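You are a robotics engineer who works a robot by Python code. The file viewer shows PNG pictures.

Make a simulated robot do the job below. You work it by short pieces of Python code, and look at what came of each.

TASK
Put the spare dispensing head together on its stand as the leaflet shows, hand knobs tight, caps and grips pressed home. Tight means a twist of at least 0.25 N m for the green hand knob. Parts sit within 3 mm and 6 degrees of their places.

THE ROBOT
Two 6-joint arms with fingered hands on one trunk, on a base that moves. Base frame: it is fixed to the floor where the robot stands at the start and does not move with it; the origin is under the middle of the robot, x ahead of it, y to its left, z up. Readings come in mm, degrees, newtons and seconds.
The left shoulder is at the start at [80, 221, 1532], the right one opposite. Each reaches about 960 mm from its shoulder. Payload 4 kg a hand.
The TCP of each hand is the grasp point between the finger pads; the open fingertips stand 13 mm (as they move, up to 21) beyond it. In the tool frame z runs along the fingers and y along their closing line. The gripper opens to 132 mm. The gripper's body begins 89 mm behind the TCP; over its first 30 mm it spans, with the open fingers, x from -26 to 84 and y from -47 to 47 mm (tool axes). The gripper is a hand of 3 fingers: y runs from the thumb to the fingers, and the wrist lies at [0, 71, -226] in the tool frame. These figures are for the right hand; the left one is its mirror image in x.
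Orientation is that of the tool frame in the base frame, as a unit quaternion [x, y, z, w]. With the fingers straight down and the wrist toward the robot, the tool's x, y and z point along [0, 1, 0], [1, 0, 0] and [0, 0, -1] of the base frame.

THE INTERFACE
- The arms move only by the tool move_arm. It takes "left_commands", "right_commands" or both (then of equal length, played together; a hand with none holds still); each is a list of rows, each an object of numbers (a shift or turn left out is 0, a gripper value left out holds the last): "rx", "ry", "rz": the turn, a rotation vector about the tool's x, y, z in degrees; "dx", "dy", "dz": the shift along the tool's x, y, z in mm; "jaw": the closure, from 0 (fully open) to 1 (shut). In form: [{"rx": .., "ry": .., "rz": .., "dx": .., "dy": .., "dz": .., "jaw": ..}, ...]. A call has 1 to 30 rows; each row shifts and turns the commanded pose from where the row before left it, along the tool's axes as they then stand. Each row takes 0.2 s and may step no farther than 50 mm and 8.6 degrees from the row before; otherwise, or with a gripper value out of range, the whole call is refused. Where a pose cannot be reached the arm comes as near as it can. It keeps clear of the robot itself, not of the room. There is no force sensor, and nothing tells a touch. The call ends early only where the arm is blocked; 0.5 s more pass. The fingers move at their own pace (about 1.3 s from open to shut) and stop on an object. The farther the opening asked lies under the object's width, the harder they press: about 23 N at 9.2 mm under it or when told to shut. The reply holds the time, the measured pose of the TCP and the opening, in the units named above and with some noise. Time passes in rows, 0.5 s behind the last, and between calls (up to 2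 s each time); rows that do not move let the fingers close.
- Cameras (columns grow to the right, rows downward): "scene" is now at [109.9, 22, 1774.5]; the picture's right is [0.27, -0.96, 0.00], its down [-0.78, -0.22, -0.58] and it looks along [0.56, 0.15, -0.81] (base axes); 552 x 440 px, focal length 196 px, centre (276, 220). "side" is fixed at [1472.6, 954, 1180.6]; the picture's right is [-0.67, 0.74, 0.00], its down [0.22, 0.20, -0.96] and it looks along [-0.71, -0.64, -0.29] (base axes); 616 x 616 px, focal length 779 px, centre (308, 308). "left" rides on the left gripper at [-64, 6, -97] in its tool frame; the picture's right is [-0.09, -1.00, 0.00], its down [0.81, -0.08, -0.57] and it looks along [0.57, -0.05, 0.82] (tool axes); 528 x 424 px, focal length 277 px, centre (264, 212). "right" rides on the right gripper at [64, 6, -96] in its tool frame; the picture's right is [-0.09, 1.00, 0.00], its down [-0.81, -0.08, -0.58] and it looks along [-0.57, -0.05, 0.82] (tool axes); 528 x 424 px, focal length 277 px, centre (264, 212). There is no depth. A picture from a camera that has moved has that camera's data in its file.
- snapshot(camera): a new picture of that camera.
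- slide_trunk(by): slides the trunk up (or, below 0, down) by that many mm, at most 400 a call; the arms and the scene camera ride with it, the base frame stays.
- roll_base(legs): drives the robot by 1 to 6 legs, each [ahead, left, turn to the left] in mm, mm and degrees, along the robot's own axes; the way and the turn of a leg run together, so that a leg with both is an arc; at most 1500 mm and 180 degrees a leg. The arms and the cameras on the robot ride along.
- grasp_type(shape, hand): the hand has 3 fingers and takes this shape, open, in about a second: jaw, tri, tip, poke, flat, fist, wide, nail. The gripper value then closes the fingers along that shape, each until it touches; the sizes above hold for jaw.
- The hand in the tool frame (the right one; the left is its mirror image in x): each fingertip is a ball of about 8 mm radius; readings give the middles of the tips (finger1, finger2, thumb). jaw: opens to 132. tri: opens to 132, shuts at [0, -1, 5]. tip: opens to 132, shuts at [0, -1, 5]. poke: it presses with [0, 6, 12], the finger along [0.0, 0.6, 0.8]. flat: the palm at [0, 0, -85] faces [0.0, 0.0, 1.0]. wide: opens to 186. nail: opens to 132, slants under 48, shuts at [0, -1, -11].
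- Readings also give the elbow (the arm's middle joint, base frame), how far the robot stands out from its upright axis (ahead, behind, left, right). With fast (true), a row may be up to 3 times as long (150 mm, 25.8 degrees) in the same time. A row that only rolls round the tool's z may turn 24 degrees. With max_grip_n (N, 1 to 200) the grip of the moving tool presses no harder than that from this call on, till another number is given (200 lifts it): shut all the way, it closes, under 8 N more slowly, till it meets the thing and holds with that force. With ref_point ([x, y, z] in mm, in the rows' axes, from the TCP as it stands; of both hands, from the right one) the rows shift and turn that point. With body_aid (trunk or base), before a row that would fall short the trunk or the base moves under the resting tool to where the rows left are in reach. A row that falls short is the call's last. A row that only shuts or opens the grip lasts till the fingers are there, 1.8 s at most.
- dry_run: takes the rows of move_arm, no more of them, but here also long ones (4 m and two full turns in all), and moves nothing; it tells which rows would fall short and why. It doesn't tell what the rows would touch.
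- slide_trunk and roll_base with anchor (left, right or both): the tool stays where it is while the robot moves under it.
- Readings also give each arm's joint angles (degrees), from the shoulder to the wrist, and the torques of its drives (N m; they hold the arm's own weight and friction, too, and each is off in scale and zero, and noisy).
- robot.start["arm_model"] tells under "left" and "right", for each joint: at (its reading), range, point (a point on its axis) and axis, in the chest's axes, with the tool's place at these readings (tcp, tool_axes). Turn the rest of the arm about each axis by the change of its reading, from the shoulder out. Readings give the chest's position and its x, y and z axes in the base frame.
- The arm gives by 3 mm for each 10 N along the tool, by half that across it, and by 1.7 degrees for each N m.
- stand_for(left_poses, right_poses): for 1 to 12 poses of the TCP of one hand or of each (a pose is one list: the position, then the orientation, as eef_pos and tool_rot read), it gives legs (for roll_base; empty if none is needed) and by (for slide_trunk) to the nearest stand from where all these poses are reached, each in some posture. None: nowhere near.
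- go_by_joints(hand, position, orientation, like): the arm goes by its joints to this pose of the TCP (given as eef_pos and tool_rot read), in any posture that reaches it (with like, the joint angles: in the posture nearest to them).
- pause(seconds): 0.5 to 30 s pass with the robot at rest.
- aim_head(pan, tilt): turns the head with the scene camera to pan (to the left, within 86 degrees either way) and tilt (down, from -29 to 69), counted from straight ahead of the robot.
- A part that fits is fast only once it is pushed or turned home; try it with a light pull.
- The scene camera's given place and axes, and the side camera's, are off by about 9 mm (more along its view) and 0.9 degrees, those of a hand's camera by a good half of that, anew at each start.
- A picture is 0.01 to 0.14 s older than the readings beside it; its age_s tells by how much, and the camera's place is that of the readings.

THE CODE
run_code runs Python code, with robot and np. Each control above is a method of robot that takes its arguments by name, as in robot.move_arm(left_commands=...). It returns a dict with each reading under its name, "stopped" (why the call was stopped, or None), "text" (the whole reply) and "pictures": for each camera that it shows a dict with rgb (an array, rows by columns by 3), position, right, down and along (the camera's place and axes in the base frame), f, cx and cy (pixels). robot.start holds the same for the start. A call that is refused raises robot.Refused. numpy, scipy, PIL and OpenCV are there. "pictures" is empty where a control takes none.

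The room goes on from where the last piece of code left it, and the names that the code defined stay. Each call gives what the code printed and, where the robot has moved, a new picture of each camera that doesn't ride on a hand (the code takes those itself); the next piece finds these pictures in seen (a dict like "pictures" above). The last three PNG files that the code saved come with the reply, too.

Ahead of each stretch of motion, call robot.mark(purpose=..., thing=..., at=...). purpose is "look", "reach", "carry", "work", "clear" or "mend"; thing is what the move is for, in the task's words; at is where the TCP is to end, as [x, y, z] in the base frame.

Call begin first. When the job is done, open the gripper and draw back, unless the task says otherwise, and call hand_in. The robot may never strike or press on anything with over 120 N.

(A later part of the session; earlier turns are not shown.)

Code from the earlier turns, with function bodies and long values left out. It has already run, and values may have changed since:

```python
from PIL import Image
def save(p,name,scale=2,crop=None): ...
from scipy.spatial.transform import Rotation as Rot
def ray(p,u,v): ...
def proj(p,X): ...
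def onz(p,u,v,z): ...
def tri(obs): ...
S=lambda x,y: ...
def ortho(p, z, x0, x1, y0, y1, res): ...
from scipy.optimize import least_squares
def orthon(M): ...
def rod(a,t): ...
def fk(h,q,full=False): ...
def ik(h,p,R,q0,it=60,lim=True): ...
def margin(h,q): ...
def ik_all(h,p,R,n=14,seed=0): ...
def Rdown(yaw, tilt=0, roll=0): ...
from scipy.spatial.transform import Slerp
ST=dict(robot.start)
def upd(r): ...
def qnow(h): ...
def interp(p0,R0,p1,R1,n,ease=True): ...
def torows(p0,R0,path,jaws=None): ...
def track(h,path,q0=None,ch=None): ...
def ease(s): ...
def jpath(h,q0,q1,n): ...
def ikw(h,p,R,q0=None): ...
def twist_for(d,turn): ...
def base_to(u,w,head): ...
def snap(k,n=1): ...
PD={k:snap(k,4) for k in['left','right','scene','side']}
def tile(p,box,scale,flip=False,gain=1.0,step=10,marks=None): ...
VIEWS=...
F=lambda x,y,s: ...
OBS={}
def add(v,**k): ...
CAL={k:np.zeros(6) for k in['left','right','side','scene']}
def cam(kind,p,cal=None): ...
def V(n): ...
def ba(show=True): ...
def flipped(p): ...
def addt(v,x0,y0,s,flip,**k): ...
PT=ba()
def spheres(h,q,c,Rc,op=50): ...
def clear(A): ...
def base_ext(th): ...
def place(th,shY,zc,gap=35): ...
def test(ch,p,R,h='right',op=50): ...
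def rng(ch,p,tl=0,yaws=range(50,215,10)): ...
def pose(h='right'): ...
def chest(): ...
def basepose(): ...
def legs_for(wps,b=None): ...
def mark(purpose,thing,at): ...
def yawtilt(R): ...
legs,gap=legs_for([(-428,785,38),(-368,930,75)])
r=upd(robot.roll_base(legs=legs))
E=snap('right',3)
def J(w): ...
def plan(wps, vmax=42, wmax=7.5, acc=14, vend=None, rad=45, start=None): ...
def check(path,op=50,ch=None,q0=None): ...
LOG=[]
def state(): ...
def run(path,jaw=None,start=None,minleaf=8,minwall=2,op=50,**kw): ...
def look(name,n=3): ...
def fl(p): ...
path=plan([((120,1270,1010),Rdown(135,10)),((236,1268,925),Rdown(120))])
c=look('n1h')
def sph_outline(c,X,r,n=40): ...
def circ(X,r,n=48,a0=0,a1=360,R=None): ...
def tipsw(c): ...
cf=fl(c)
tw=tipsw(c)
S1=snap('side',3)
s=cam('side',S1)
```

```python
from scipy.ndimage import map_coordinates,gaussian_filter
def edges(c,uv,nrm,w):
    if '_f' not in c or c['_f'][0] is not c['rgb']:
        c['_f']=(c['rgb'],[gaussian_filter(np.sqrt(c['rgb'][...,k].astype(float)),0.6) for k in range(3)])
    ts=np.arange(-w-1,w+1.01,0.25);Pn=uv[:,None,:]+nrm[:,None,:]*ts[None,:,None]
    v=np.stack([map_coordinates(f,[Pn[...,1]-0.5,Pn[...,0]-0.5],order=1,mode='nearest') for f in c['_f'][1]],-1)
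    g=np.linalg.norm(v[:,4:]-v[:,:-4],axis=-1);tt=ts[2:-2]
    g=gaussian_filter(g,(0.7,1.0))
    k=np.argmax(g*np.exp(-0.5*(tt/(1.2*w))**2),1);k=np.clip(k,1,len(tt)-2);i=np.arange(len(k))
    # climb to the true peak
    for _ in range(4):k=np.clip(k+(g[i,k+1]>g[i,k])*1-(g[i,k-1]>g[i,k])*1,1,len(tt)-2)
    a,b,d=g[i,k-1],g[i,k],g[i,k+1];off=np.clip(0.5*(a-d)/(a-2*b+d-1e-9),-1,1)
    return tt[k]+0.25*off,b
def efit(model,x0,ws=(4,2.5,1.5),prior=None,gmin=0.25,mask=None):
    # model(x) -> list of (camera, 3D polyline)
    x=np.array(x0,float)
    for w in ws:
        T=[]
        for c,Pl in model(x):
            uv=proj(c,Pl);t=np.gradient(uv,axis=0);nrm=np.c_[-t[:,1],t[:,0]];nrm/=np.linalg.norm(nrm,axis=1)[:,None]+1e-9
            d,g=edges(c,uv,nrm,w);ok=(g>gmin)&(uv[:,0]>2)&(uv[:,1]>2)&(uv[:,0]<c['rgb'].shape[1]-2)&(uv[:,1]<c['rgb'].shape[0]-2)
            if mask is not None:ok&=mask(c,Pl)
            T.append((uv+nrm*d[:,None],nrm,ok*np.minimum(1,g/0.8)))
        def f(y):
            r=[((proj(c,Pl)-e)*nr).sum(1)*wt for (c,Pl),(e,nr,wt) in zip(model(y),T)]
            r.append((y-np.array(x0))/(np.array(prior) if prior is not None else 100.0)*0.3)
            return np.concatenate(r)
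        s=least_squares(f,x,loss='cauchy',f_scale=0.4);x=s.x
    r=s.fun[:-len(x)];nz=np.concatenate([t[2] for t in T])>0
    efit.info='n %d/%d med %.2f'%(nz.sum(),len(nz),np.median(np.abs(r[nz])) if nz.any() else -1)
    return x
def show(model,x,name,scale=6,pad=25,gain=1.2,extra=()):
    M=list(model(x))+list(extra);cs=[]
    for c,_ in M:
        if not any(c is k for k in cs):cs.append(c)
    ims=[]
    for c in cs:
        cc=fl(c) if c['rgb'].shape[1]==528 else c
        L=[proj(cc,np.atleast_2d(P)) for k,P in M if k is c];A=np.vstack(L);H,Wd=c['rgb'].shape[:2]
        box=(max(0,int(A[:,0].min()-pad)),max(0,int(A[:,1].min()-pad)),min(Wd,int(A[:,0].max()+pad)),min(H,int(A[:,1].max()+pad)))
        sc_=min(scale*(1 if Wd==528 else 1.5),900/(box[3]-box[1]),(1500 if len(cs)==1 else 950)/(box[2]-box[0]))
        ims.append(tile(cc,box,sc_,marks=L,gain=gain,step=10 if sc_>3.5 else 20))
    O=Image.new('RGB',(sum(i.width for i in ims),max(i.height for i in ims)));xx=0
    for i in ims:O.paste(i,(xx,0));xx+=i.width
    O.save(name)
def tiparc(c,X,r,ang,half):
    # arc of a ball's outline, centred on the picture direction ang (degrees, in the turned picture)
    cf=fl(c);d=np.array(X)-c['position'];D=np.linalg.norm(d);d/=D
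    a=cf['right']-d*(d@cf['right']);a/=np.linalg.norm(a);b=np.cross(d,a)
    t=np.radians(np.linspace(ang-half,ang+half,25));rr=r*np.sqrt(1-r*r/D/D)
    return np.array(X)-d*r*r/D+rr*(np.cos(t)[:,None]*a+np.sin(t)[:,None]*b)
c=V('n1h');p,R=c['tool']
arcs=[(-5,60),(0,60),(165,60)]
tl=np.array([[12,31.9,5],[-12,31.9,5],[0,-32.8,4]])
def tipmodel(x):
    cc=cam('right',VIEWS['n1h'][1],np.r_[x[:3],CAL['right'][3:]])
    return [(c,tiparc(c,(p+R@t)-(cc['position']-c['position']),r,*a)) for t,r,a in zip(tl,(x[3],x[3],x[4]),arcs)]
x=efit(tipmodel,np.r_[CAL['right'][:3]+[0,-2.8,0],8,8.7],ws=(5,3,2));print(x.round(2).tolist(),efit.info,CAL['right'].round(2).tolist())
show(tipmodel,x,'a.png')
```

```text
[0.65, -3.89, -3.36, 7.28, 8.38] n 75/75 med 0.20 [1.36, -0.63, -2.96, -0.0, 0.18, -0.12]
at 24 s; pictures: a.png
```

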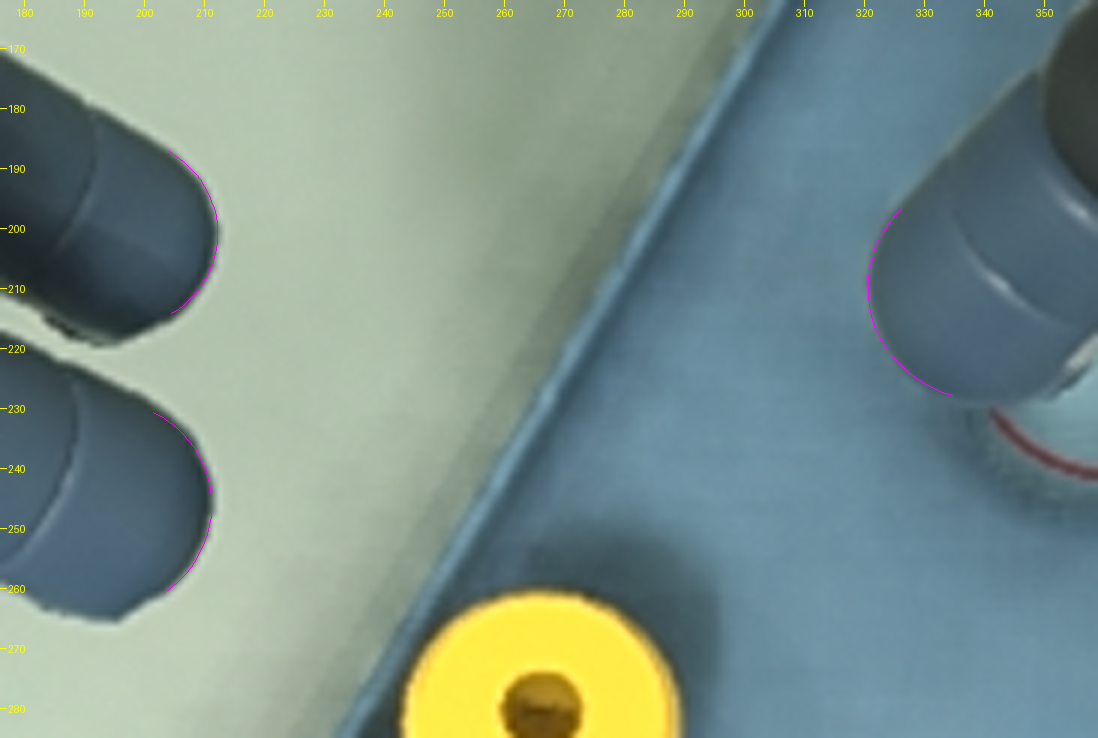

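```python
KNOWN=[]  # (kind, picture, X, uv, sigma)
cc=cam('right',VIEWS['n1h'][1],np.r_[x[:3],CAL['right'][3:]])
for t in tl:KNOWN.append(('right',VIEWS['n1h'][1],p+R@t,proj(cc,p+R@t),0.8))
for t,uv in zip(tl,[(610,562),(375,620),(250,308)]):KNOWN.append(('side',S1,p+R@t,np.array([190+uv[0]/7,400+uv[1]/7]),1.2))
addt('n1h',150,150,6,True,n1=(698,783));OBS[('n1h','eLB')]=np.array(F(918,924,2.5))
OBS[('Er','tabFL')]=np.array(F(560,628,2));OBS[('Er','gkLB')]=np.array(F(980,806,2));OBS[('Er','gkLF')]=np.array(F(897,828,2))
from scipy.sparse import lil_matrix
def ba(show=True):
    cnt={}
    for v,n in OBS:cnt[n]=cnt.get(n,0)+1
    names=sorted(n for n in cnt if cnt[n]>1);kinds=['left','right','side'];keys=[k for k in OBS if cnt[k[1]]>1]
    allv=sorted({k[0] for k in keys});vs=[v for v in allv if VIEWS[v][0]!='side']
    cs0={v:V(v) for v in allv}
    X0=np.array([tri([(cs0[v],*OBS[(v,b)]) for v,b in keys if b==n])[0] for n in names])
    base={v:cam(VIEWS[v][0],VIEWS[v][1],np.zeros(6)) for v in allv};kb=[cam(k[0],k[1],np.zeros(6)) for k in KNOWN]
    idx={v:[names.index(n) for a,n in keys if a==v] for v in allv};uvs={v:np.array([OBS[k] for k in keys if k[0]==v]) for v in allv}
    keys=[k for v in allv for k in keys if k[0]==v]
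    def pr(b,c,X):
        Rc=np.stack([b['right'],b['down'],b['along']],1);d=((X-b['position'])@Rc-c[:3])@Rot.from_rotvec(np.radians(c[3:])).as_matrix()
        return np.array([b['cx'],b['cy']])+b['f']*d[...,:2]/d[...,2:]
    def f(x):
        cal={k:x[6*i:6*i+6] for i,k in enumerate(kinds)};o=18
        dv={v:x[o+6*i:o+6*i+6] for i,v in enumerate(vs)};o+=6*len(vs);X=x[o:].reshape(-1,3)
        r=[((pr(base[v],cal[VIEWS[v][0]]+dv.get(v,0),X[idx[v]])-uvs[v])/0.4).ravel() for v in allv]
        r+=[(pr(b,cal[k[0]],k[2])-k[3])/k[4] for b,k in zip(kb,KNOWN)]
        r+=[cal[k]/np.array([3,3,4,.35,.35,.35])/(1.8 if k=='side' else 1) for k in kinds]+[dv[v]/np.array([.4,.4,.4,.12,.12,.12]) for v in vs]
        return np.concatenate(r)
    s=least_squares(f,np.r_[np.concatenate([CAL[k] for k in kinds]),np.zeros(6*len(vs)),X0.ravel()],loss='soft_l1',max_nfev=25,x_scale='jac')
    for i,k in enumerate(kinds):CAL[k]=s.x[6*i:6*i+6]
    ba.dv={v:s.x[18+6*i:24+6*i] for i,v in enumerate(vs)}
    PT=dict(zip(names,s.x[18+6*len(vs):].reshape(-1,3)))
    if show:
        for k in kinds:print(k,CAL[k].round(2).tolist())
        res=s.fun[:2*len(keys)].reshape(-1,2)*0.4
        print('rms',res.std().round(2),[(k,r.round(1).tolist()) for k,r in zip(keys,res) if np.abs(r).max()>1],'known',s.fun[2*len(keys):2*len(keys)+2*len(KNOWN)])
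    return PT
PT=ba()
for k in['n1','n3','hL','hM','hR','sLb','sRb','eLB','tabFL','tabFR','c1','c3']:print(k,PT[k],end='; ')
c=V('n1h');print(onz(c,*OBS[('n1h','n1')],PT['n1'][2]))
```

```text
left [-3.15, 1.81, 6.61, 0.29, 0.12, 0.11]
right [0.83, -4.16, -2.99, -0.14, 0.13, -0.01]
side [-2.17, 1.53, 0.99, 0.43, -0.24, 0.48]
rms 0.23 [] known [ 0.  -0.4  0.1 -0.3 -0.5  0.1 -0.6  0.1 -0.9  0.   0.2 -0.7]
n1 [ 235.8 1267.1  854. ]; n3 [ 312.2 1012.8  854.5]; hL [430.8 596.5 876.7]; hM [429.5 552.  876.8]; hR [428.4 508.1 876.6]; sLb [431.6 677.3 876.6]; sRb [424.9 429.2 875.8]; eLB [ 216.7 1193.7  837.4]; tabFL [ -47.2 1431.9  817.4]; tabFR [-61.7 329.2 820.6]; c1 [ 384.4 1035.5  843.3]; c3 [135.1 880.1 842.3]; [ 235.5 1266.8  854. ]
at 24 s; pictures: none, as the robot has not moved
```

```python
def grip(w,n=None):
    kw={} if n is None else dict(max_grip_n=n)
    r=upd(robot.move_arm(right_commands=[dict(jaw=J(w))],**kw));LOG.append(r['text']);print('grip:',state(),r['stopped']);return r
R=Rdown(120);tgt=np.array([235.6,1267.0,855.3])-1.9*R[:,1]
path=plan([(tgt+[0,0,25],R),(tgt,R)],vmax=25,vend=7)
run(path,J(38))
c=look('n1g');s=cam('side',snap('side',2))
tile(fl(c),(150,150,400,300),5).save('a.png');tile(s,(190,470,320,610),6,gain=1.3).save('b.png')
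```

```text
{'n': 5, 'err': np.float64(0.0), 'margin': 16, 'wall': 239, 'leaf': 352, 'q': array([ 27.,  23.,  53., -38., -90., -67.])}
tcp [ 237.1 1265.7  853.2] yaw/tilt/roll [120.    0.1   0.1] w 38.3 tips [[12.2, 26.8, 4.8], [-11.4, 26.4, 4.7], [-0.3, -28.1, 4.4]] err [ 0.6  0.3 -2.1] chest z 1531.0
at 26 s; pictures: scene, side, a.png, b.png
```

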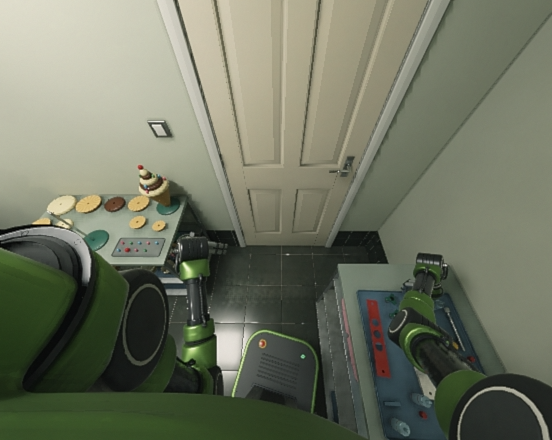

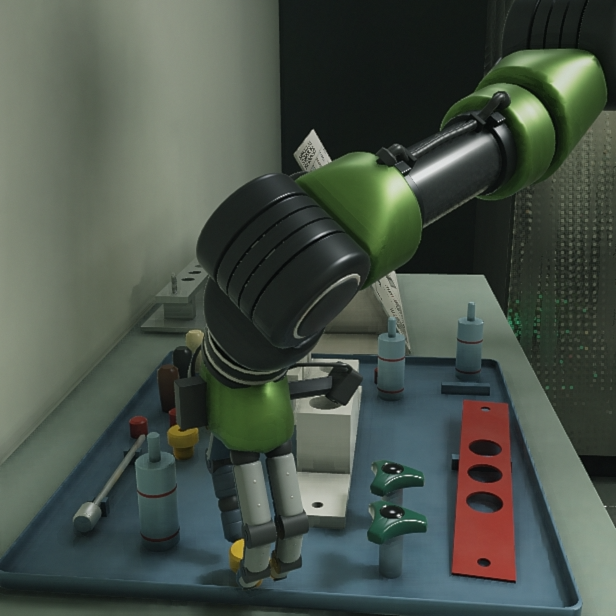

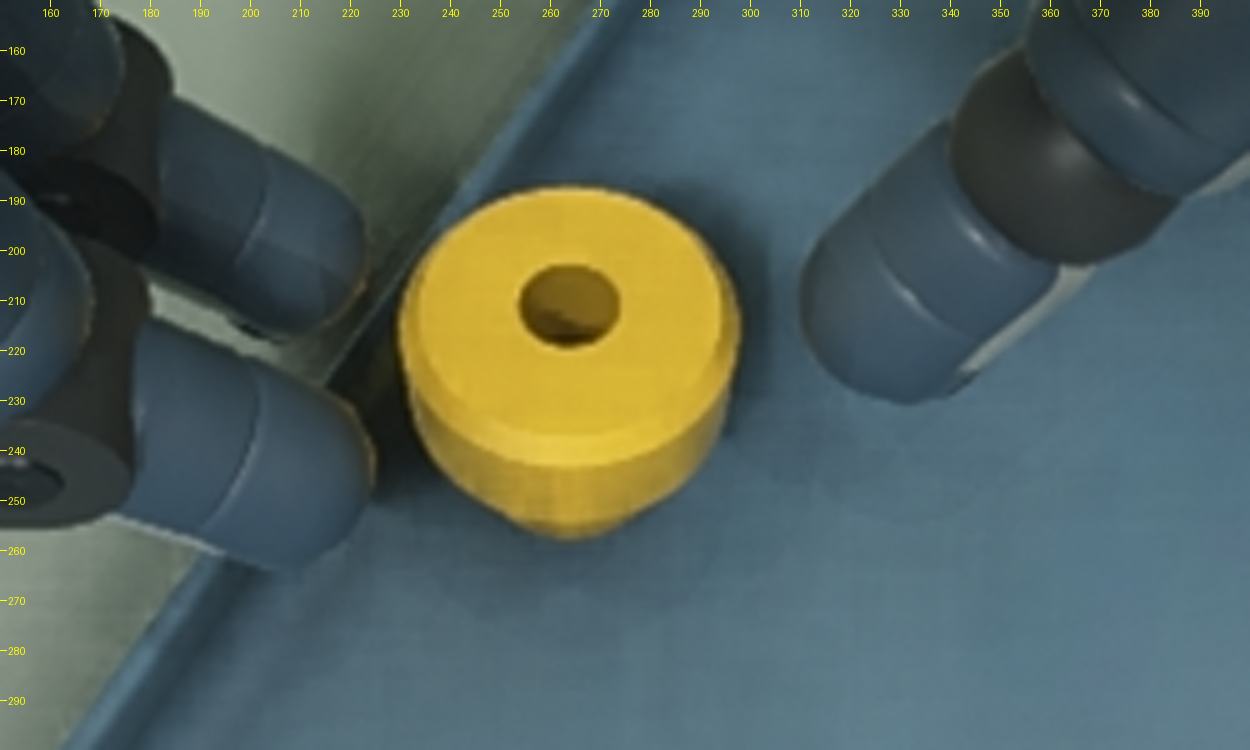

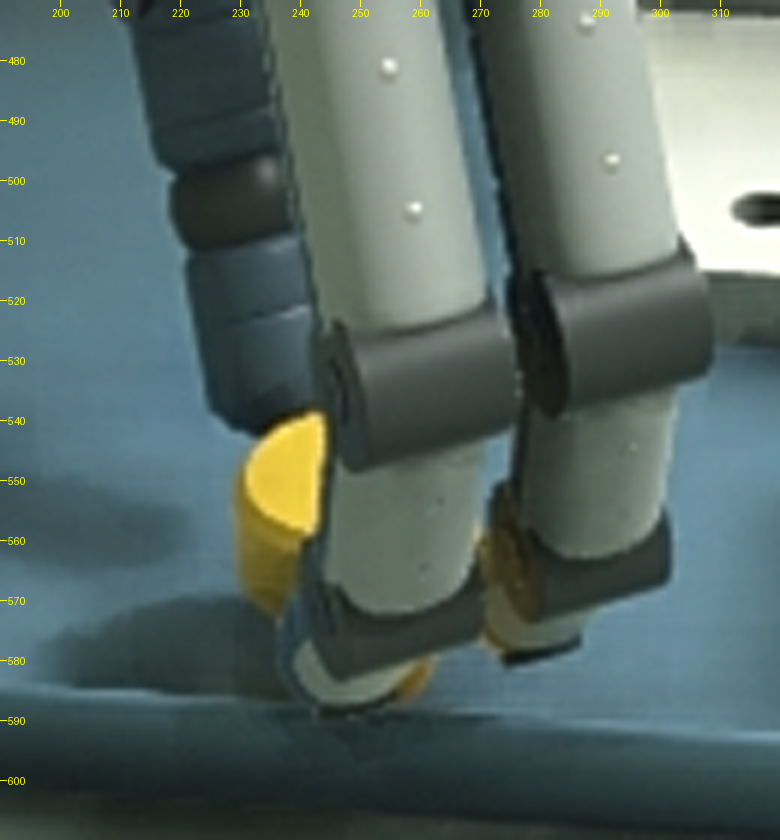

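```python
addt('n1g',150,150,5,True,n1=(570,306))
grip(0,12)
c=look('n1c');tile(fl(c),(190,160,350,280),6).save('a.png')
mark('carry','yellow nozzle',(431,596,890))
p,R=pose()
path=plan([(p+[0,0,45],R),((265,1200,1000),Rdown(118)),((330,1080,1010),Rdown(115))])
run(path)
c=look('n1l');tile(fl(c),(190,160,350,280),6).save('b.png');save(c['rgb'][::-1,::-1],'c.png',2.5)
```

```text
grip: tcp [ 237.1 1265.6  853.1] yaw/tilt/roll [120.    0.1   0.1] w 22.5 tips [[12.1, 18.0, 5.7], [-12.1, 17.9, 4.6], [-0.6, -19.0, 2.2]] None
{'n': 10, 'err': np.float64(0.0), 'margin': 8, 'wall': 146, 'leaf': 257, 'q': array([  51.,   16.,   90.,  -41., -101., -101.])}
tcp [ 331.3 1080.3 1012.1] yaw/tilt/roll [115.4  -0.2  -0.1] w 0.0 tips [[12.3, 2.2, 5.0], [-11.5, 2.0, 4.8], [-0.8, -4.3, 1.8]] err [1.3 0.3 2.1] chest z 1531.4
at 30 s; pictures: scene, side, a.png, b.png, c.png
```

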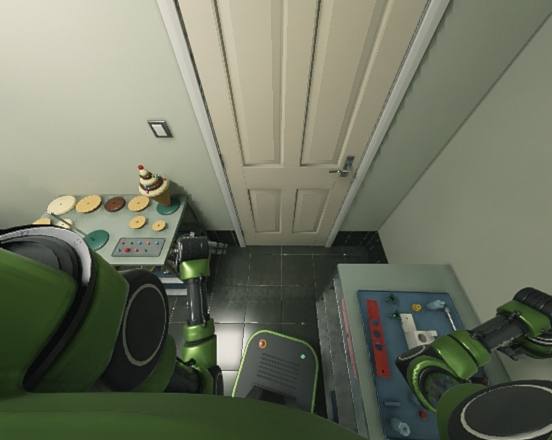

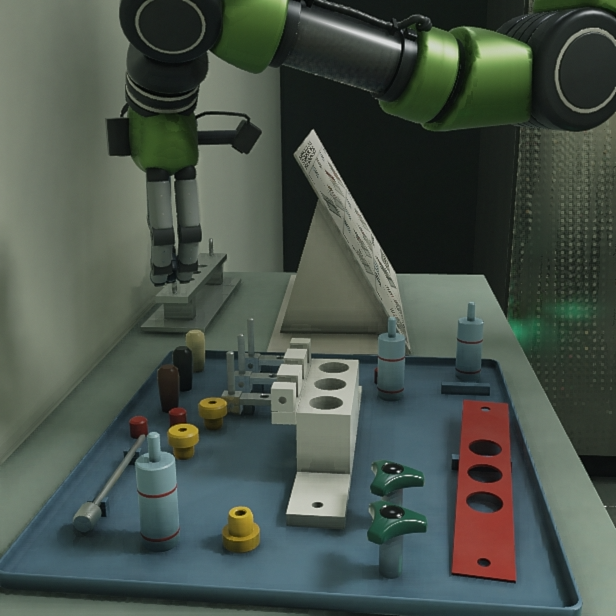

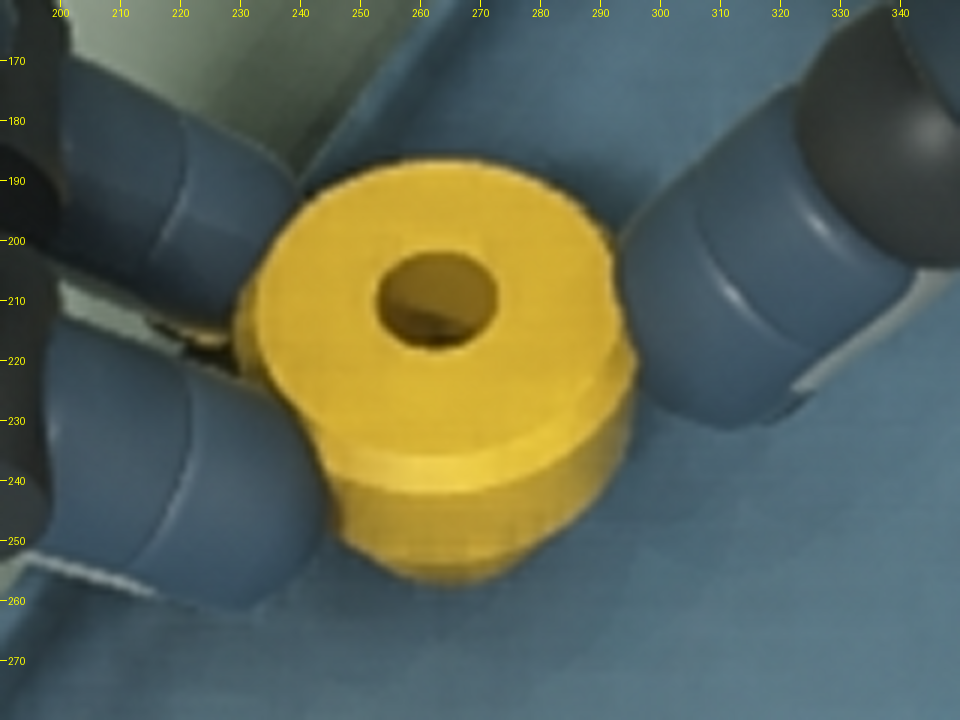

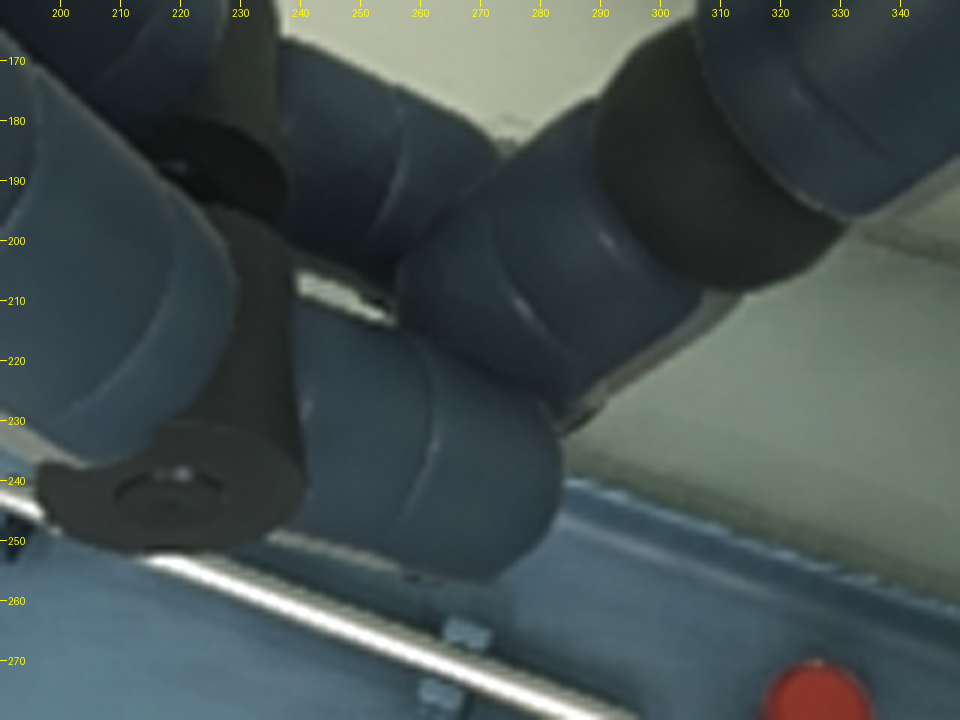

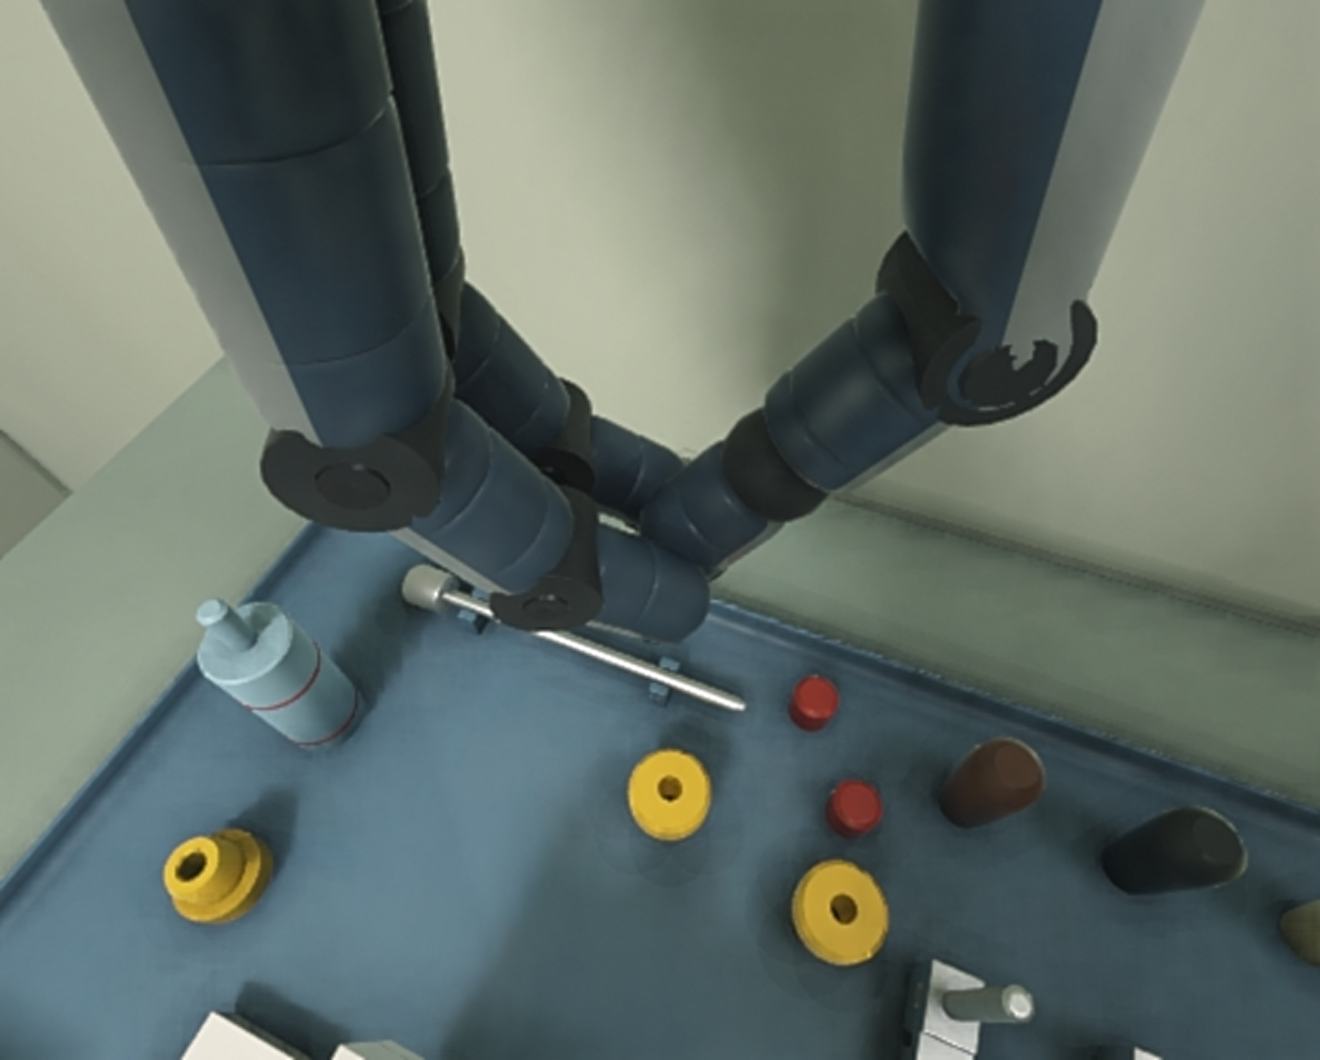

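```python
def az_of(c,X):d=c['position']-np.array(X);return np.degrees(np.arctan2(d[1],d[0]))
c=V('n1g');cS=cam('side',PD['side'])
def nozm(x,c=c):
    X=np.r_[x[:2],854.0];a=az_of(c,X)
    return [(c,circ(X,x[2],30,a-70,a+70)),(c,circ(X,x[3],20)),(c,circ(X-[0,0,x[5]],x[4],40,a-100,a+100)),(c,circ(X-[0,0,x[6]],x[4],14,a+28,a+75)),(c,circ(X-[0,0,x[6]],x[4],14,a-75,a-28))]
x=efit(nozm,[235.6,1267,12,4,13.5,1.6,12]);print(x.round(2).tolist(),efit.info);show(nozm,x,'a.png')
S2=snap('side',3);s=cam('side',S2)
tile(s,(200,490,280,570),10,gain=1.3).save('b.png')
tile(fl(V('n1l')),(50,260,400,424),4.5).save('c.png')
print(LOG[-2]);print(LOG[-1])
```

```text
[235.28, 1266.56, 13.07, 4.36, 14.91, 1.91, 11.87] n 112/118 med 0.08
time: 27.4
left_eef_pos: [721.9, 1378.8, 1059.9]
left_tool_rot: [0.951, 0.191, 0.237, -0.048]
left_width: 131.9
left_shape: jaw
left_fingertips: [[-10.8, 73.7, 5.1], [12.1, 73.4, 5.2], [-0.6, -75.4, 4.2]]
left_joint angles: [25.1, -20.8, 0.0, 132.7, -26.7, -72.3, -105.9]
left_joint torques: [-0.29, 2.36, -0.62, 7.81, -0.23, 0.54, 0.01]
left_elbow: [428.6, 1023.5, 1164.9]
right_eef_pos: [1144.3, 590.3, 853.1]
right_tool_rot: [0.192, 0.981, 0.0, 0.001]
right_width: 22.5
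right_shape: jaw
right_fingertips: [[12.1, 18.0, 5.7], [-12.1, 17.9, 4.6], [-0.6, -19.0, 2.2]]
right_joint angles: [27.2, 23.0, 0.0, 52.9, -37.6, -90.1, -67.2]
right_joint torques: [-0.01, 17.01, -0.23, 6.55, -0.43, -0.15, 0.1]
right_elbow: [845.6, 680.1, 1201.0]
right joints allow a turn about the tool's z of: [250.0, -90.0]
trunk travel left (down, up): [-784.0, 56.0]
robot x, y, heading: [504.8, 865.2, 23.1]
stands out: [590.0, 290.0, 476.0, 554.0]
chest position: [508.7, 864.7, 1531.0]
chest axes: [[0.9204, 0.391, -0.0017], [-0.391, 0.9204, 0.0005], [0.0017, 0.0002, 1.0]]
head pan, tilt: [15.4, 54.3]
time: 30.0
left_eef_pos: [722.0, 1378.5, 1060.0]
left_tool_rot: [0.951, 0.191, 0.237, -0.048]
left_width: 131.9
left_shape: jaw
left_fingertips: [[-10.8, 73.7, 5.1], [12.1, 73.4, 5.2], [-0.6, -75.4, 4.2]]
left_joint angles: [25.0, -20.7, 0.0, 132.6, -26.7, -72.3, -105.9]
left_joint torques: [-0.4, 2.56, -0.63, 7.9, -0.25, 0.54, 0.03]
left_elbow: [426.2, 1024.4, 1168.9]
right_eef_pos: [1055.9, 402.2, 1012.1]
right_tool_rot: [0.231, 0.973, 0.0, -0.002]
right_width: 0.0
right_shape: jaw
right_fingertips: [[12.3, 2.2, 5.0], [-11.5, 2.0, 4.8], [-0.8, -4.3, 1.8]]
right_joint angles: [51.3, 15.7, 0.0, 90.3, -41.0, -101.3, -101.5]
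right_joint torques: [0.49, 15.08, -0.23, 7.02, -0.53, 0.22, 0.08]
right_elbow: [784.8, 626.7, 1181.3]
right joints allow a turn about the tool's z of: [20.0, -70.0]
trunk travel left (down, up): [-784.0, 56.0]
robot x, y, heading: [504.7, 865.2, 23.1]
stands out: [446.0, 290.0, 476.0, 683.0]
chest position: [508.0, 863.9, 1531.4]
chest axes: [[0.9204, 0.391, -0.0012], [-0.391, 0.9204, 0.0008], [0.0014, -0.0003, 1.0]]
head pan, tilt: [15.4, 54.3]
at 30 s; pictures: a.png, b.png, c.png
```

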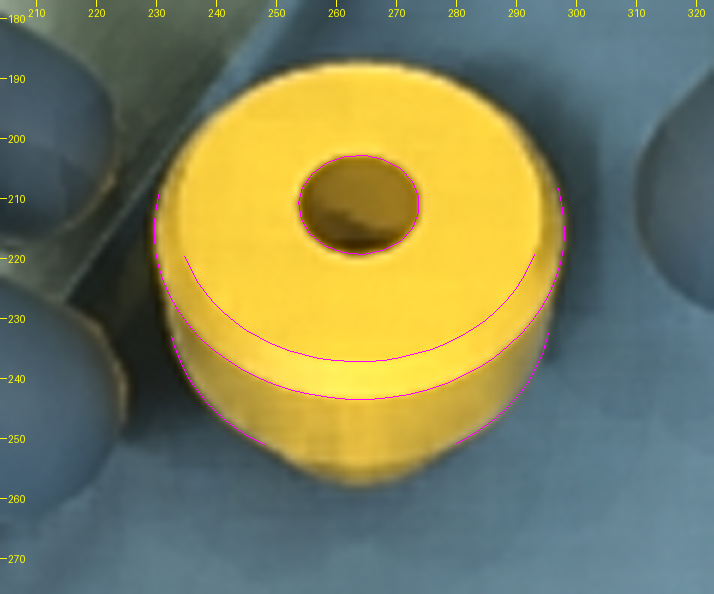

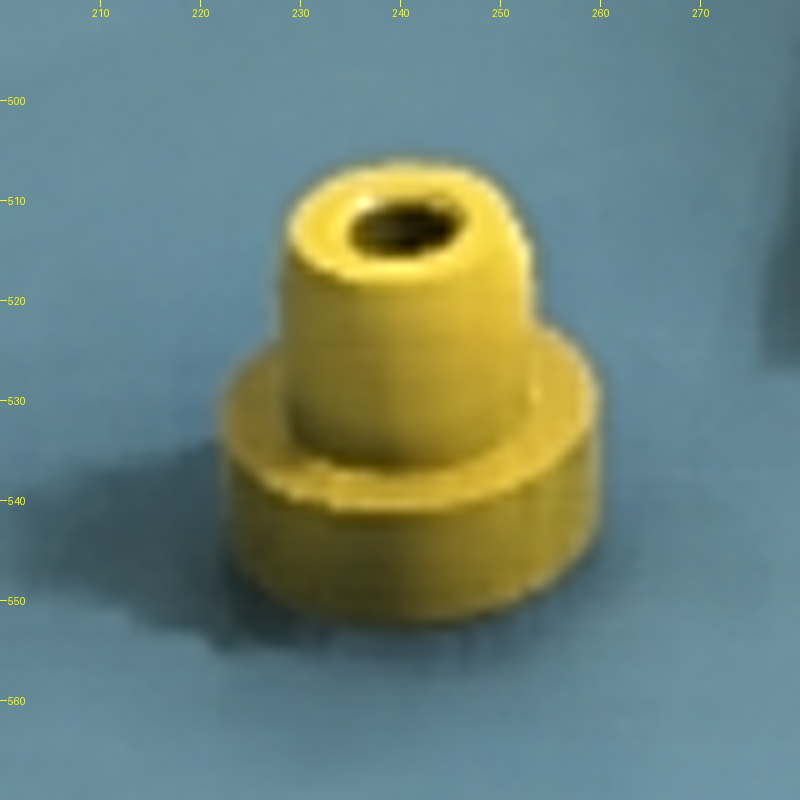

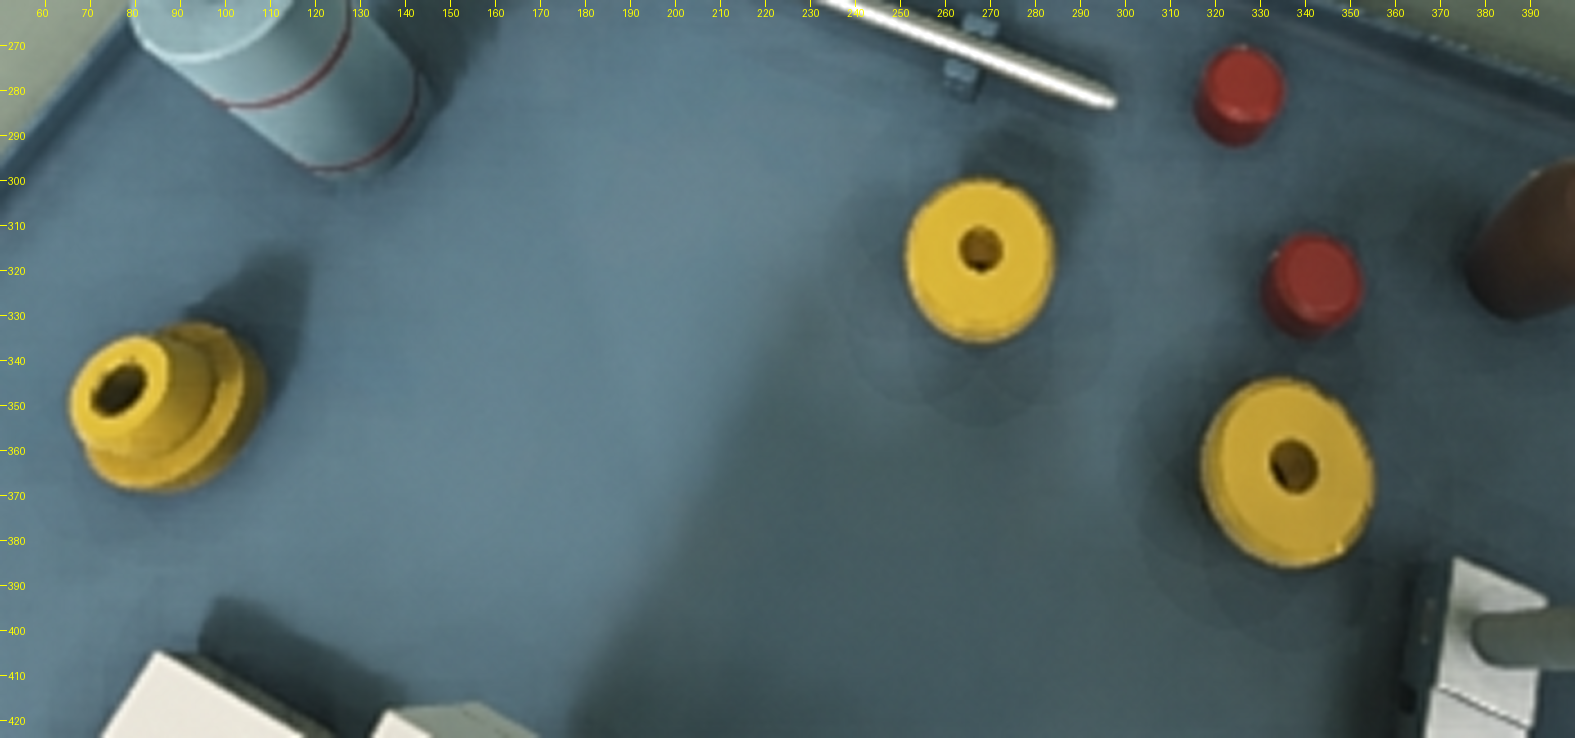

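```python
addt('n1l',50,260,4.5,True,n2=(980,249),n3=(1294,466),c1=(1243,82),c2=(1314,277),pinT=(1116,102),nu=(118,390),eLB=(157,651))
OBS[('S','nu')]=np.array([240.7,512.8])
PT=ba();print({k:PT[k] for k in['nu','n1','n2','n3','c1','c2','pinT','hL','hM','hR']})
mark('mend','yellow nozzle',(245,1225,840))
r=upd(robot.grasp_type(shape='tip',hand='right'));print(r['text'])
c=look('tip0');save(c['rgb'][::-1,::-1],'a.png',2)
```

```text
left [-3.6, 1.7, 6.27, 0.29, 0.13, 0.11]
right [0.88, -4.12, -2.75, -0.13, 0.13, -0.0]
side [-1.88, 1.33, 0.85, 0.42, -0.25, 0.48]
rms 0.23 [] known [ 0.1 -0.5  0.1 -0.3 -0.8  0.1 -0.8  0.2 -1.1  0.1  0.  -0.6]
{'nu': array([ 249.2, 1220. ,  853.6]), 'n1': array([ 235.7, 1266.8,  853.8]), 'n2': array([ 328.3, 1077.6,  854.2]), 'n3': array([ 312. , 1011.7,  854.2]), 'c1': array([ 384.8, 1035.2,  843.2]), 'c2': array([ 349.3, 1012.4,  843.5]), 'pinT': array([ 372.8, 1061.1,  838. ]), 'hL': array([430.8, 596.4, 876.7]), 'hM': array([429.5, 552. , 876.8]), 'hR': array([428.4, 508.1, 876.6])}
time: 30.9
left_eef_pos: [722.0, 1378.5, 1060.0]
left_tool_rot: [0.951, 0.192, 0.237, -0.048]
left_width: 131.9
left_shape: jaw
left_fingertips: [[-10.8, 73.7, 5.1], [12.1, 73.4, 5.2], [-0.6, -75.4, 4.2]]
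left_joint angles: [25.0, -20.7, 0.0, 132.6, -26.7, -72.3, -105.9]
left_joint torques: [-0.28, 2.39, -0.59, 7.81, -0.23, 0.54, 0.02]
left_elbow: [431.0, 1022.5, 1165.9]
right_eef_pos: [1055.8, 402.1, 1012.0]
right_tool_rot: [0.231, 0.973, -0.001, -0.002]
right_width: 131.6
right_shape: tip
right_fingertips: [[11.9, 67.1, 8.1], [-11.9, 67.9, 7.2], [-0.7, -72.2, 5.2]]
right_joint angles: [51.3, 15.7, 0.0, 90.3, -41.1, -101.2, -101.5]
right_joint torques: [0.14, 15.03, -0.04, 7.24, -0.45, 0.15, 0.09]
right_elbow: [784.8, 626.7, 1181.3]
trunk travel left (down, up): [-784.0, 56.0]
robot x, y, heading: [504.7, 865.2, 23.1]
stands out: [447.0, 290.0, 476.0, 701.0]
chest position: [508.0, 864.0, 1531.4]
chest axes: [[0.9204, 0.391, -0.0013], [-0.391, 0.9204, 0.0008], [0.0015, -0.0002, 1.0]]
head pan, tilt: [15.4, 54.3]
at 31 s; pictures: scene, side, a.png
```

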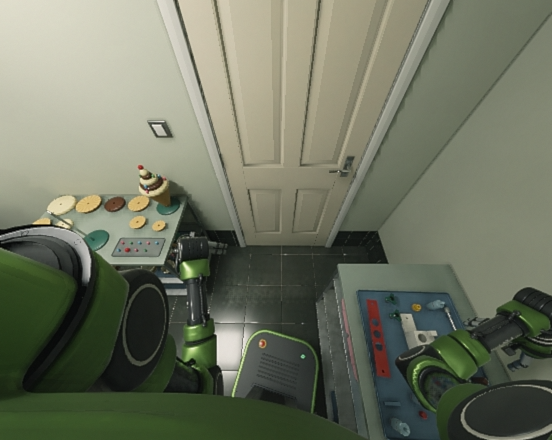

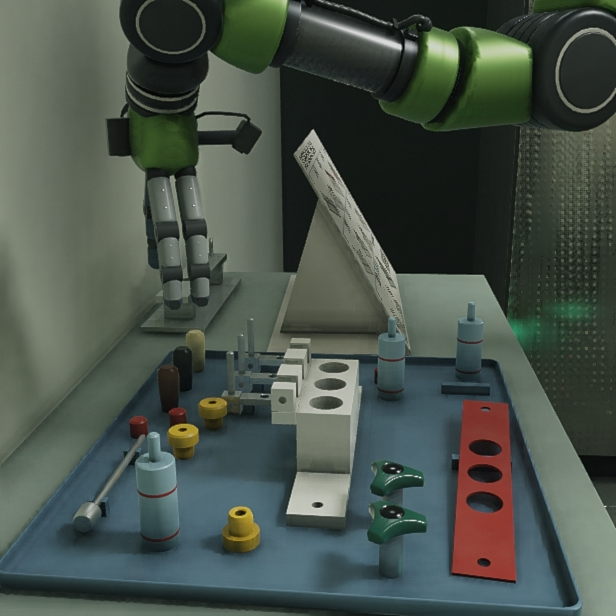

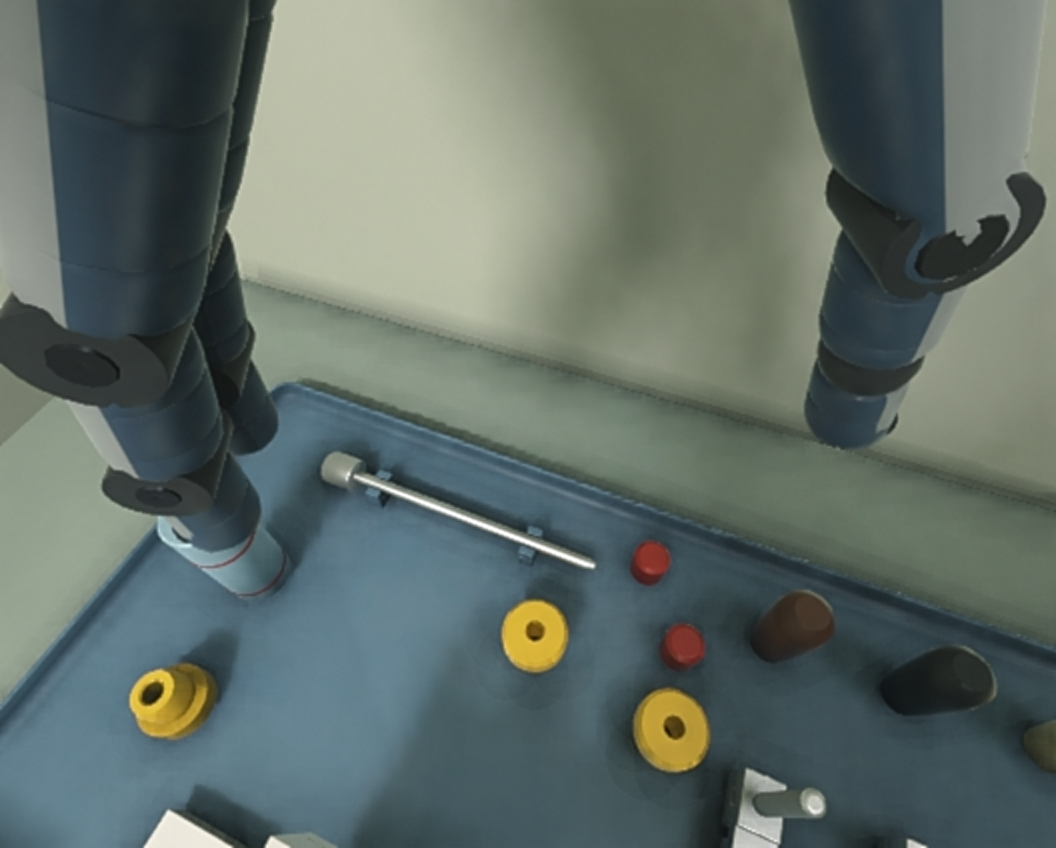

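```python
TZ=827.5
OB={}  # name -> list of ('c',x,y,r,z0,z1) or ('b',x,y,hx,hy,yawdeg,z0,z1)
for k in['n2','n3']:OB[k]=[('c',*PT[k][:2],15,TZ,854.3)]
for k in['p1','p2','p3']:OB[k]=[('c',*PT[k+'t'][:2],15,TZ,898.5),('c',*PT[k+'t'][:2],4,TZ,920)]
for k in['c1','c2','c3']:OB[k]=[('c',*PT[k][:2],9,TZ,843.5)]
for k in['gBr','gBk','gCr']:OB[k]=[('c',*PT[k][:2],10.5,TZ,879)]
for k in['k1','k2']:OB[k]=[('c',*PT[k][:2],27,860,877),('c',*PT[k][:2],9,TZ,877)]
for k in['l1','l2','l3']:OB[k]=[('c',*PT[k+'t'][:2],4,TZ,896),('b',PT[k+'t'][0]-18,PT[k+'t'][1],28,6.5,-2,TZ,850)]
OB['body']=[('b',187.5,1057,24.5,68,-2.2,TZ,896),('b',187.5,1057,24.5,137,-2.2,TZ,838.5),('b',223.5,1055.6,11,68,-2.2,885,918)]
OB['pin']=[('b',375,1141,8,80,-1.6,TZ,846)]
OB['gask']=[('b',47,1118,24,138,-8,TZ,849)]
OB['rails']=[('b',42,905,30,5,-2,TZ,838)]
OB['stand']=[('b',429.5,552,25,138,-1.5,820,877),('c',431.6,675,4,870,907),('c',425,429,4,870,907)]
OB['rim']=[('b',210,1293,212,2,-1.5,820,836),('b',198,818,212,2,-1.5,820,836),('b',412,1050,2,240,-1.5,820,836),('b',-4,1060,2,240,-1.5,820,836)]
def obd(A,skip=()):
    out={'floor':(A[:,2]-A[:,3]-TZ).min()}
    for k,L in OB.items():
        if k in skip:continue
        m=1e9
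        for o in L:
            dz=np.maximum(o[-2]-A[:,2],A[:,2]-o[-1])
            if o[0]=='c':dr=np.hypot(A[:,0]-o[1],A[:,1]-o[2])-o[3];D=np.c_[dr,dz]
            else:
                q=(A[:,:2]-o[1:3])@rod([0,0,1],np.radians(o[5]))[:2,:2];D=np.c_[np.abs(q)-o[3:5],dz]
            d=np.linalg.norm(np.maximum(D,0),axis=1)+np.minimum(D.max(1),0)-A[:,3];m=min(m,d.min())
        out[k]=m
    return out
def handsph(op):
    L=[];a=op/2+8
    # claw-like fingers: tip, last knuckle, middle knuckle, root
    k=np.interp(op,[0,48,132],[1,1,0])
    for x in(-12,12):
        P=np.array([(x,a,5,7.7),(x,a+13*k+6*(1-k),-8*k-13*(1-k),10),(x,a+26*k+0*(1-k),-36*k-42*(1-k),12),(x,25,-88,12)],float)
        L+=list(P)+list((P[1:]+P[:-1])/2)
    P=np.array([(0,-a-1,4,8.5),(0,-a-14*k-4*(1-k),-10*k-14*(1-k),11),(0,-a-25*k+6*(1-k),-38*k-44*(1-k),13),(0,-30,-88,13)],float)
    L+=list(P)+list((P[1:]+P[:-1])/2)
    L+=[(0,18,-112,30),(0,-18,-112,30),(68,6,-102,18),(45,6,-112,12),(-30,-10,-118,20),(0,15,-150,38),(0,42,-190,40)]
    return np.array(L,float)
def spheres(h,q,c,Rc,op=50):
    p,R,pts,axs=fk(h,q,True);L=handsph(op)
    Sx=[np.c_[p+L[:,:3]@R.T,L[:,3]]]
    w=pts[4];Sx.append([np.r_[w+axs[4]*s,42] for s in(-14,14)])
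    Sx.append([np.r_[pts[3]+(w-pts[3])*t,r] for t,r in[(0,44),(.15,42),(.3,32),(.45,32),(.6,36),(.75,41)]])
    Sx.append([np.r_[pts[2],58],np.r_[(pts[2]+pts[3])/2,48]]+[np.r_[pts[1]+(pts[2]-pts[1])*t,48] for t in(.3,.55,.8)])
    A=np.vstack(Sx);A[:,:3]=c+A[:,:3]@Rc.T;return A
def Ry(a):return rod([0,1,0],np.radians(a))
def Rx(a):return rod([1,0,0],np.radians(a))
def Rz(a):return rod([0,0,1],np.radians(a))
ch=chest()
for site in[(249,1220),(290,1150)]:
  for psi in range(60,250,20):
    t=test(ch,(*site,842),Rdown(psi))
    if t is None:print(site,psi,None);continue
    s=''
    for sg in(-1,1):
        q=t[0];row=[]
        for a in range(15,91,15):
            R=Rdown(psi)@Ry(sg*a);p=np.array([*site,840.])-5*R[:,2]
            for aa in(a-10,a-5,a):q,e=ikw('right',p,Rdown(psi)@Ry(sg*aa),q)
            if e>1:row.append('%d:X'%(sg*a));break
            d=obd(spheres('right',q,*ch,40)[[0]+list(range(21,40))]);d['wall']=clear(spheres('right',q,*ch,40))[0];d.pop('floor') if a<50 else None;k=min(d,key=d.get)
            row.append('%d:%s%d'%(sg*a,k,d[k]))
        s+=' '.join(row)+' | '
    print(site,psi,s)
```

```text
(249, 1220) 60 -15:p120 -30:k16 -45:X | 15:X | 
(249, 1220) 80 -15:p130 -30:k13 -45:k1-25 -60:k1-18 -75:X | 15:X | 
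(249, 1220) 100 -15:k231 -30:k23 -45:k2-24 -60:k2-11 -75:floor-43 -90:X | 15:X | 
(249, 1220) 120 -15:k231 -30:k23 -45:k2-22 -60:k2-11 -75:floor-43 -90:X | 15:p111 30:X | 
(249, 1220) 140 -15:body22 -30:body-5 -45:body-14 -60:body-23 -75:floor-43 -90:X | 15:p113 30:X | 
(249, 1220) 160 -15:body-4 -30:body-15 -45:body-30 -60:body-34 -75:body-53 -90:X | 15:p120 30:X | 
(249, 1220) 180 -15:body-7 -30:body-11 -45:X | 15:p129 30:body29 45:X | 
(249, 1220) 200 -15:body21 -30:X | 15:body20 30:body19 45:body17 60:X | 
(249, 1220) 220 -15:body11 -30:p19 -45:body11 -60:X | 15:X | 
(249, 1220) 240 -15:body4 -30:p1-5 -45:X | 15:body3 30:body4 45:X | 
(290, 1150) 60 -15:body17 -30:body16 -45:k116 -60:X | 15:X | 
(290, 1150) 80 -15:body12 -30:body0 -45:k2-6 -60:body-16 -75:X | 15:X | 
(290, 1150) 100 -15:body7 -30:body-6 -45:body-24 -60:body-27 -75:floor-43 -90:X | 15:p123 30:X | 
(290, 1150) 120 -15:body-6 -30:body-15 -45:body-33 -60:body-27 -75:body-46 -90:X | 15:p120 30:X | 
(290, 1150) 140 -15:body-10 -30:body-18 -45:body-25 -60:body-27 -75:body-53 -90:X | 15:p119 30:X | 
(290, 1150) 160 -15:body1 -30:body-6 -45:body-19 -60:X | 15:p114 30:p1-2 45:X | 
(290, 1150) 180 -15:body19 -30:body12 -45:X | 15:p113 30:p1-6 45:X | 
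(290, 1150) 200 -15:X | 15:p119 30:p12 45:p12 60:X | 
(290, 1150) 220 -15:body38 -30:n230 -45:pin5 -60:X | 15:p124 30:X | 
(290, 1150) 240 -15:body43 -30:pin34 -45:X | 15:body17 30:body16 45:X |
at 31 s; pictures: none, as the robot has not moved
```

```python
path=plan([((262,1200,985),Rdown(112)),((249.2,1220,905),Rdown(110))])
run(path,J(36))
c=look('nuh');save(c['rgb'][::-1,::-1],'a.png',2)
```

```text
{'n': 8, 'err': np.float64(0.0), 'margin': 7, 'wall': 137, 'leaf': 264, 'q': array([  32.,   18.,   68.,  -37., -102.,  -70.])}
tcp [ 248.  1219.5  904.1] yaw/tilt/roll [109.7  -0.2  -0.1] w 36.7 tips [[12.8, 25.7, 4.7], [-11.9, 26.0, 4.6], [0.3, -26.4, 4.1]] err [-1.2 -0.5 -0.9] chest z 1531.1
at 33 s; pictures: scene, side, a.png
```

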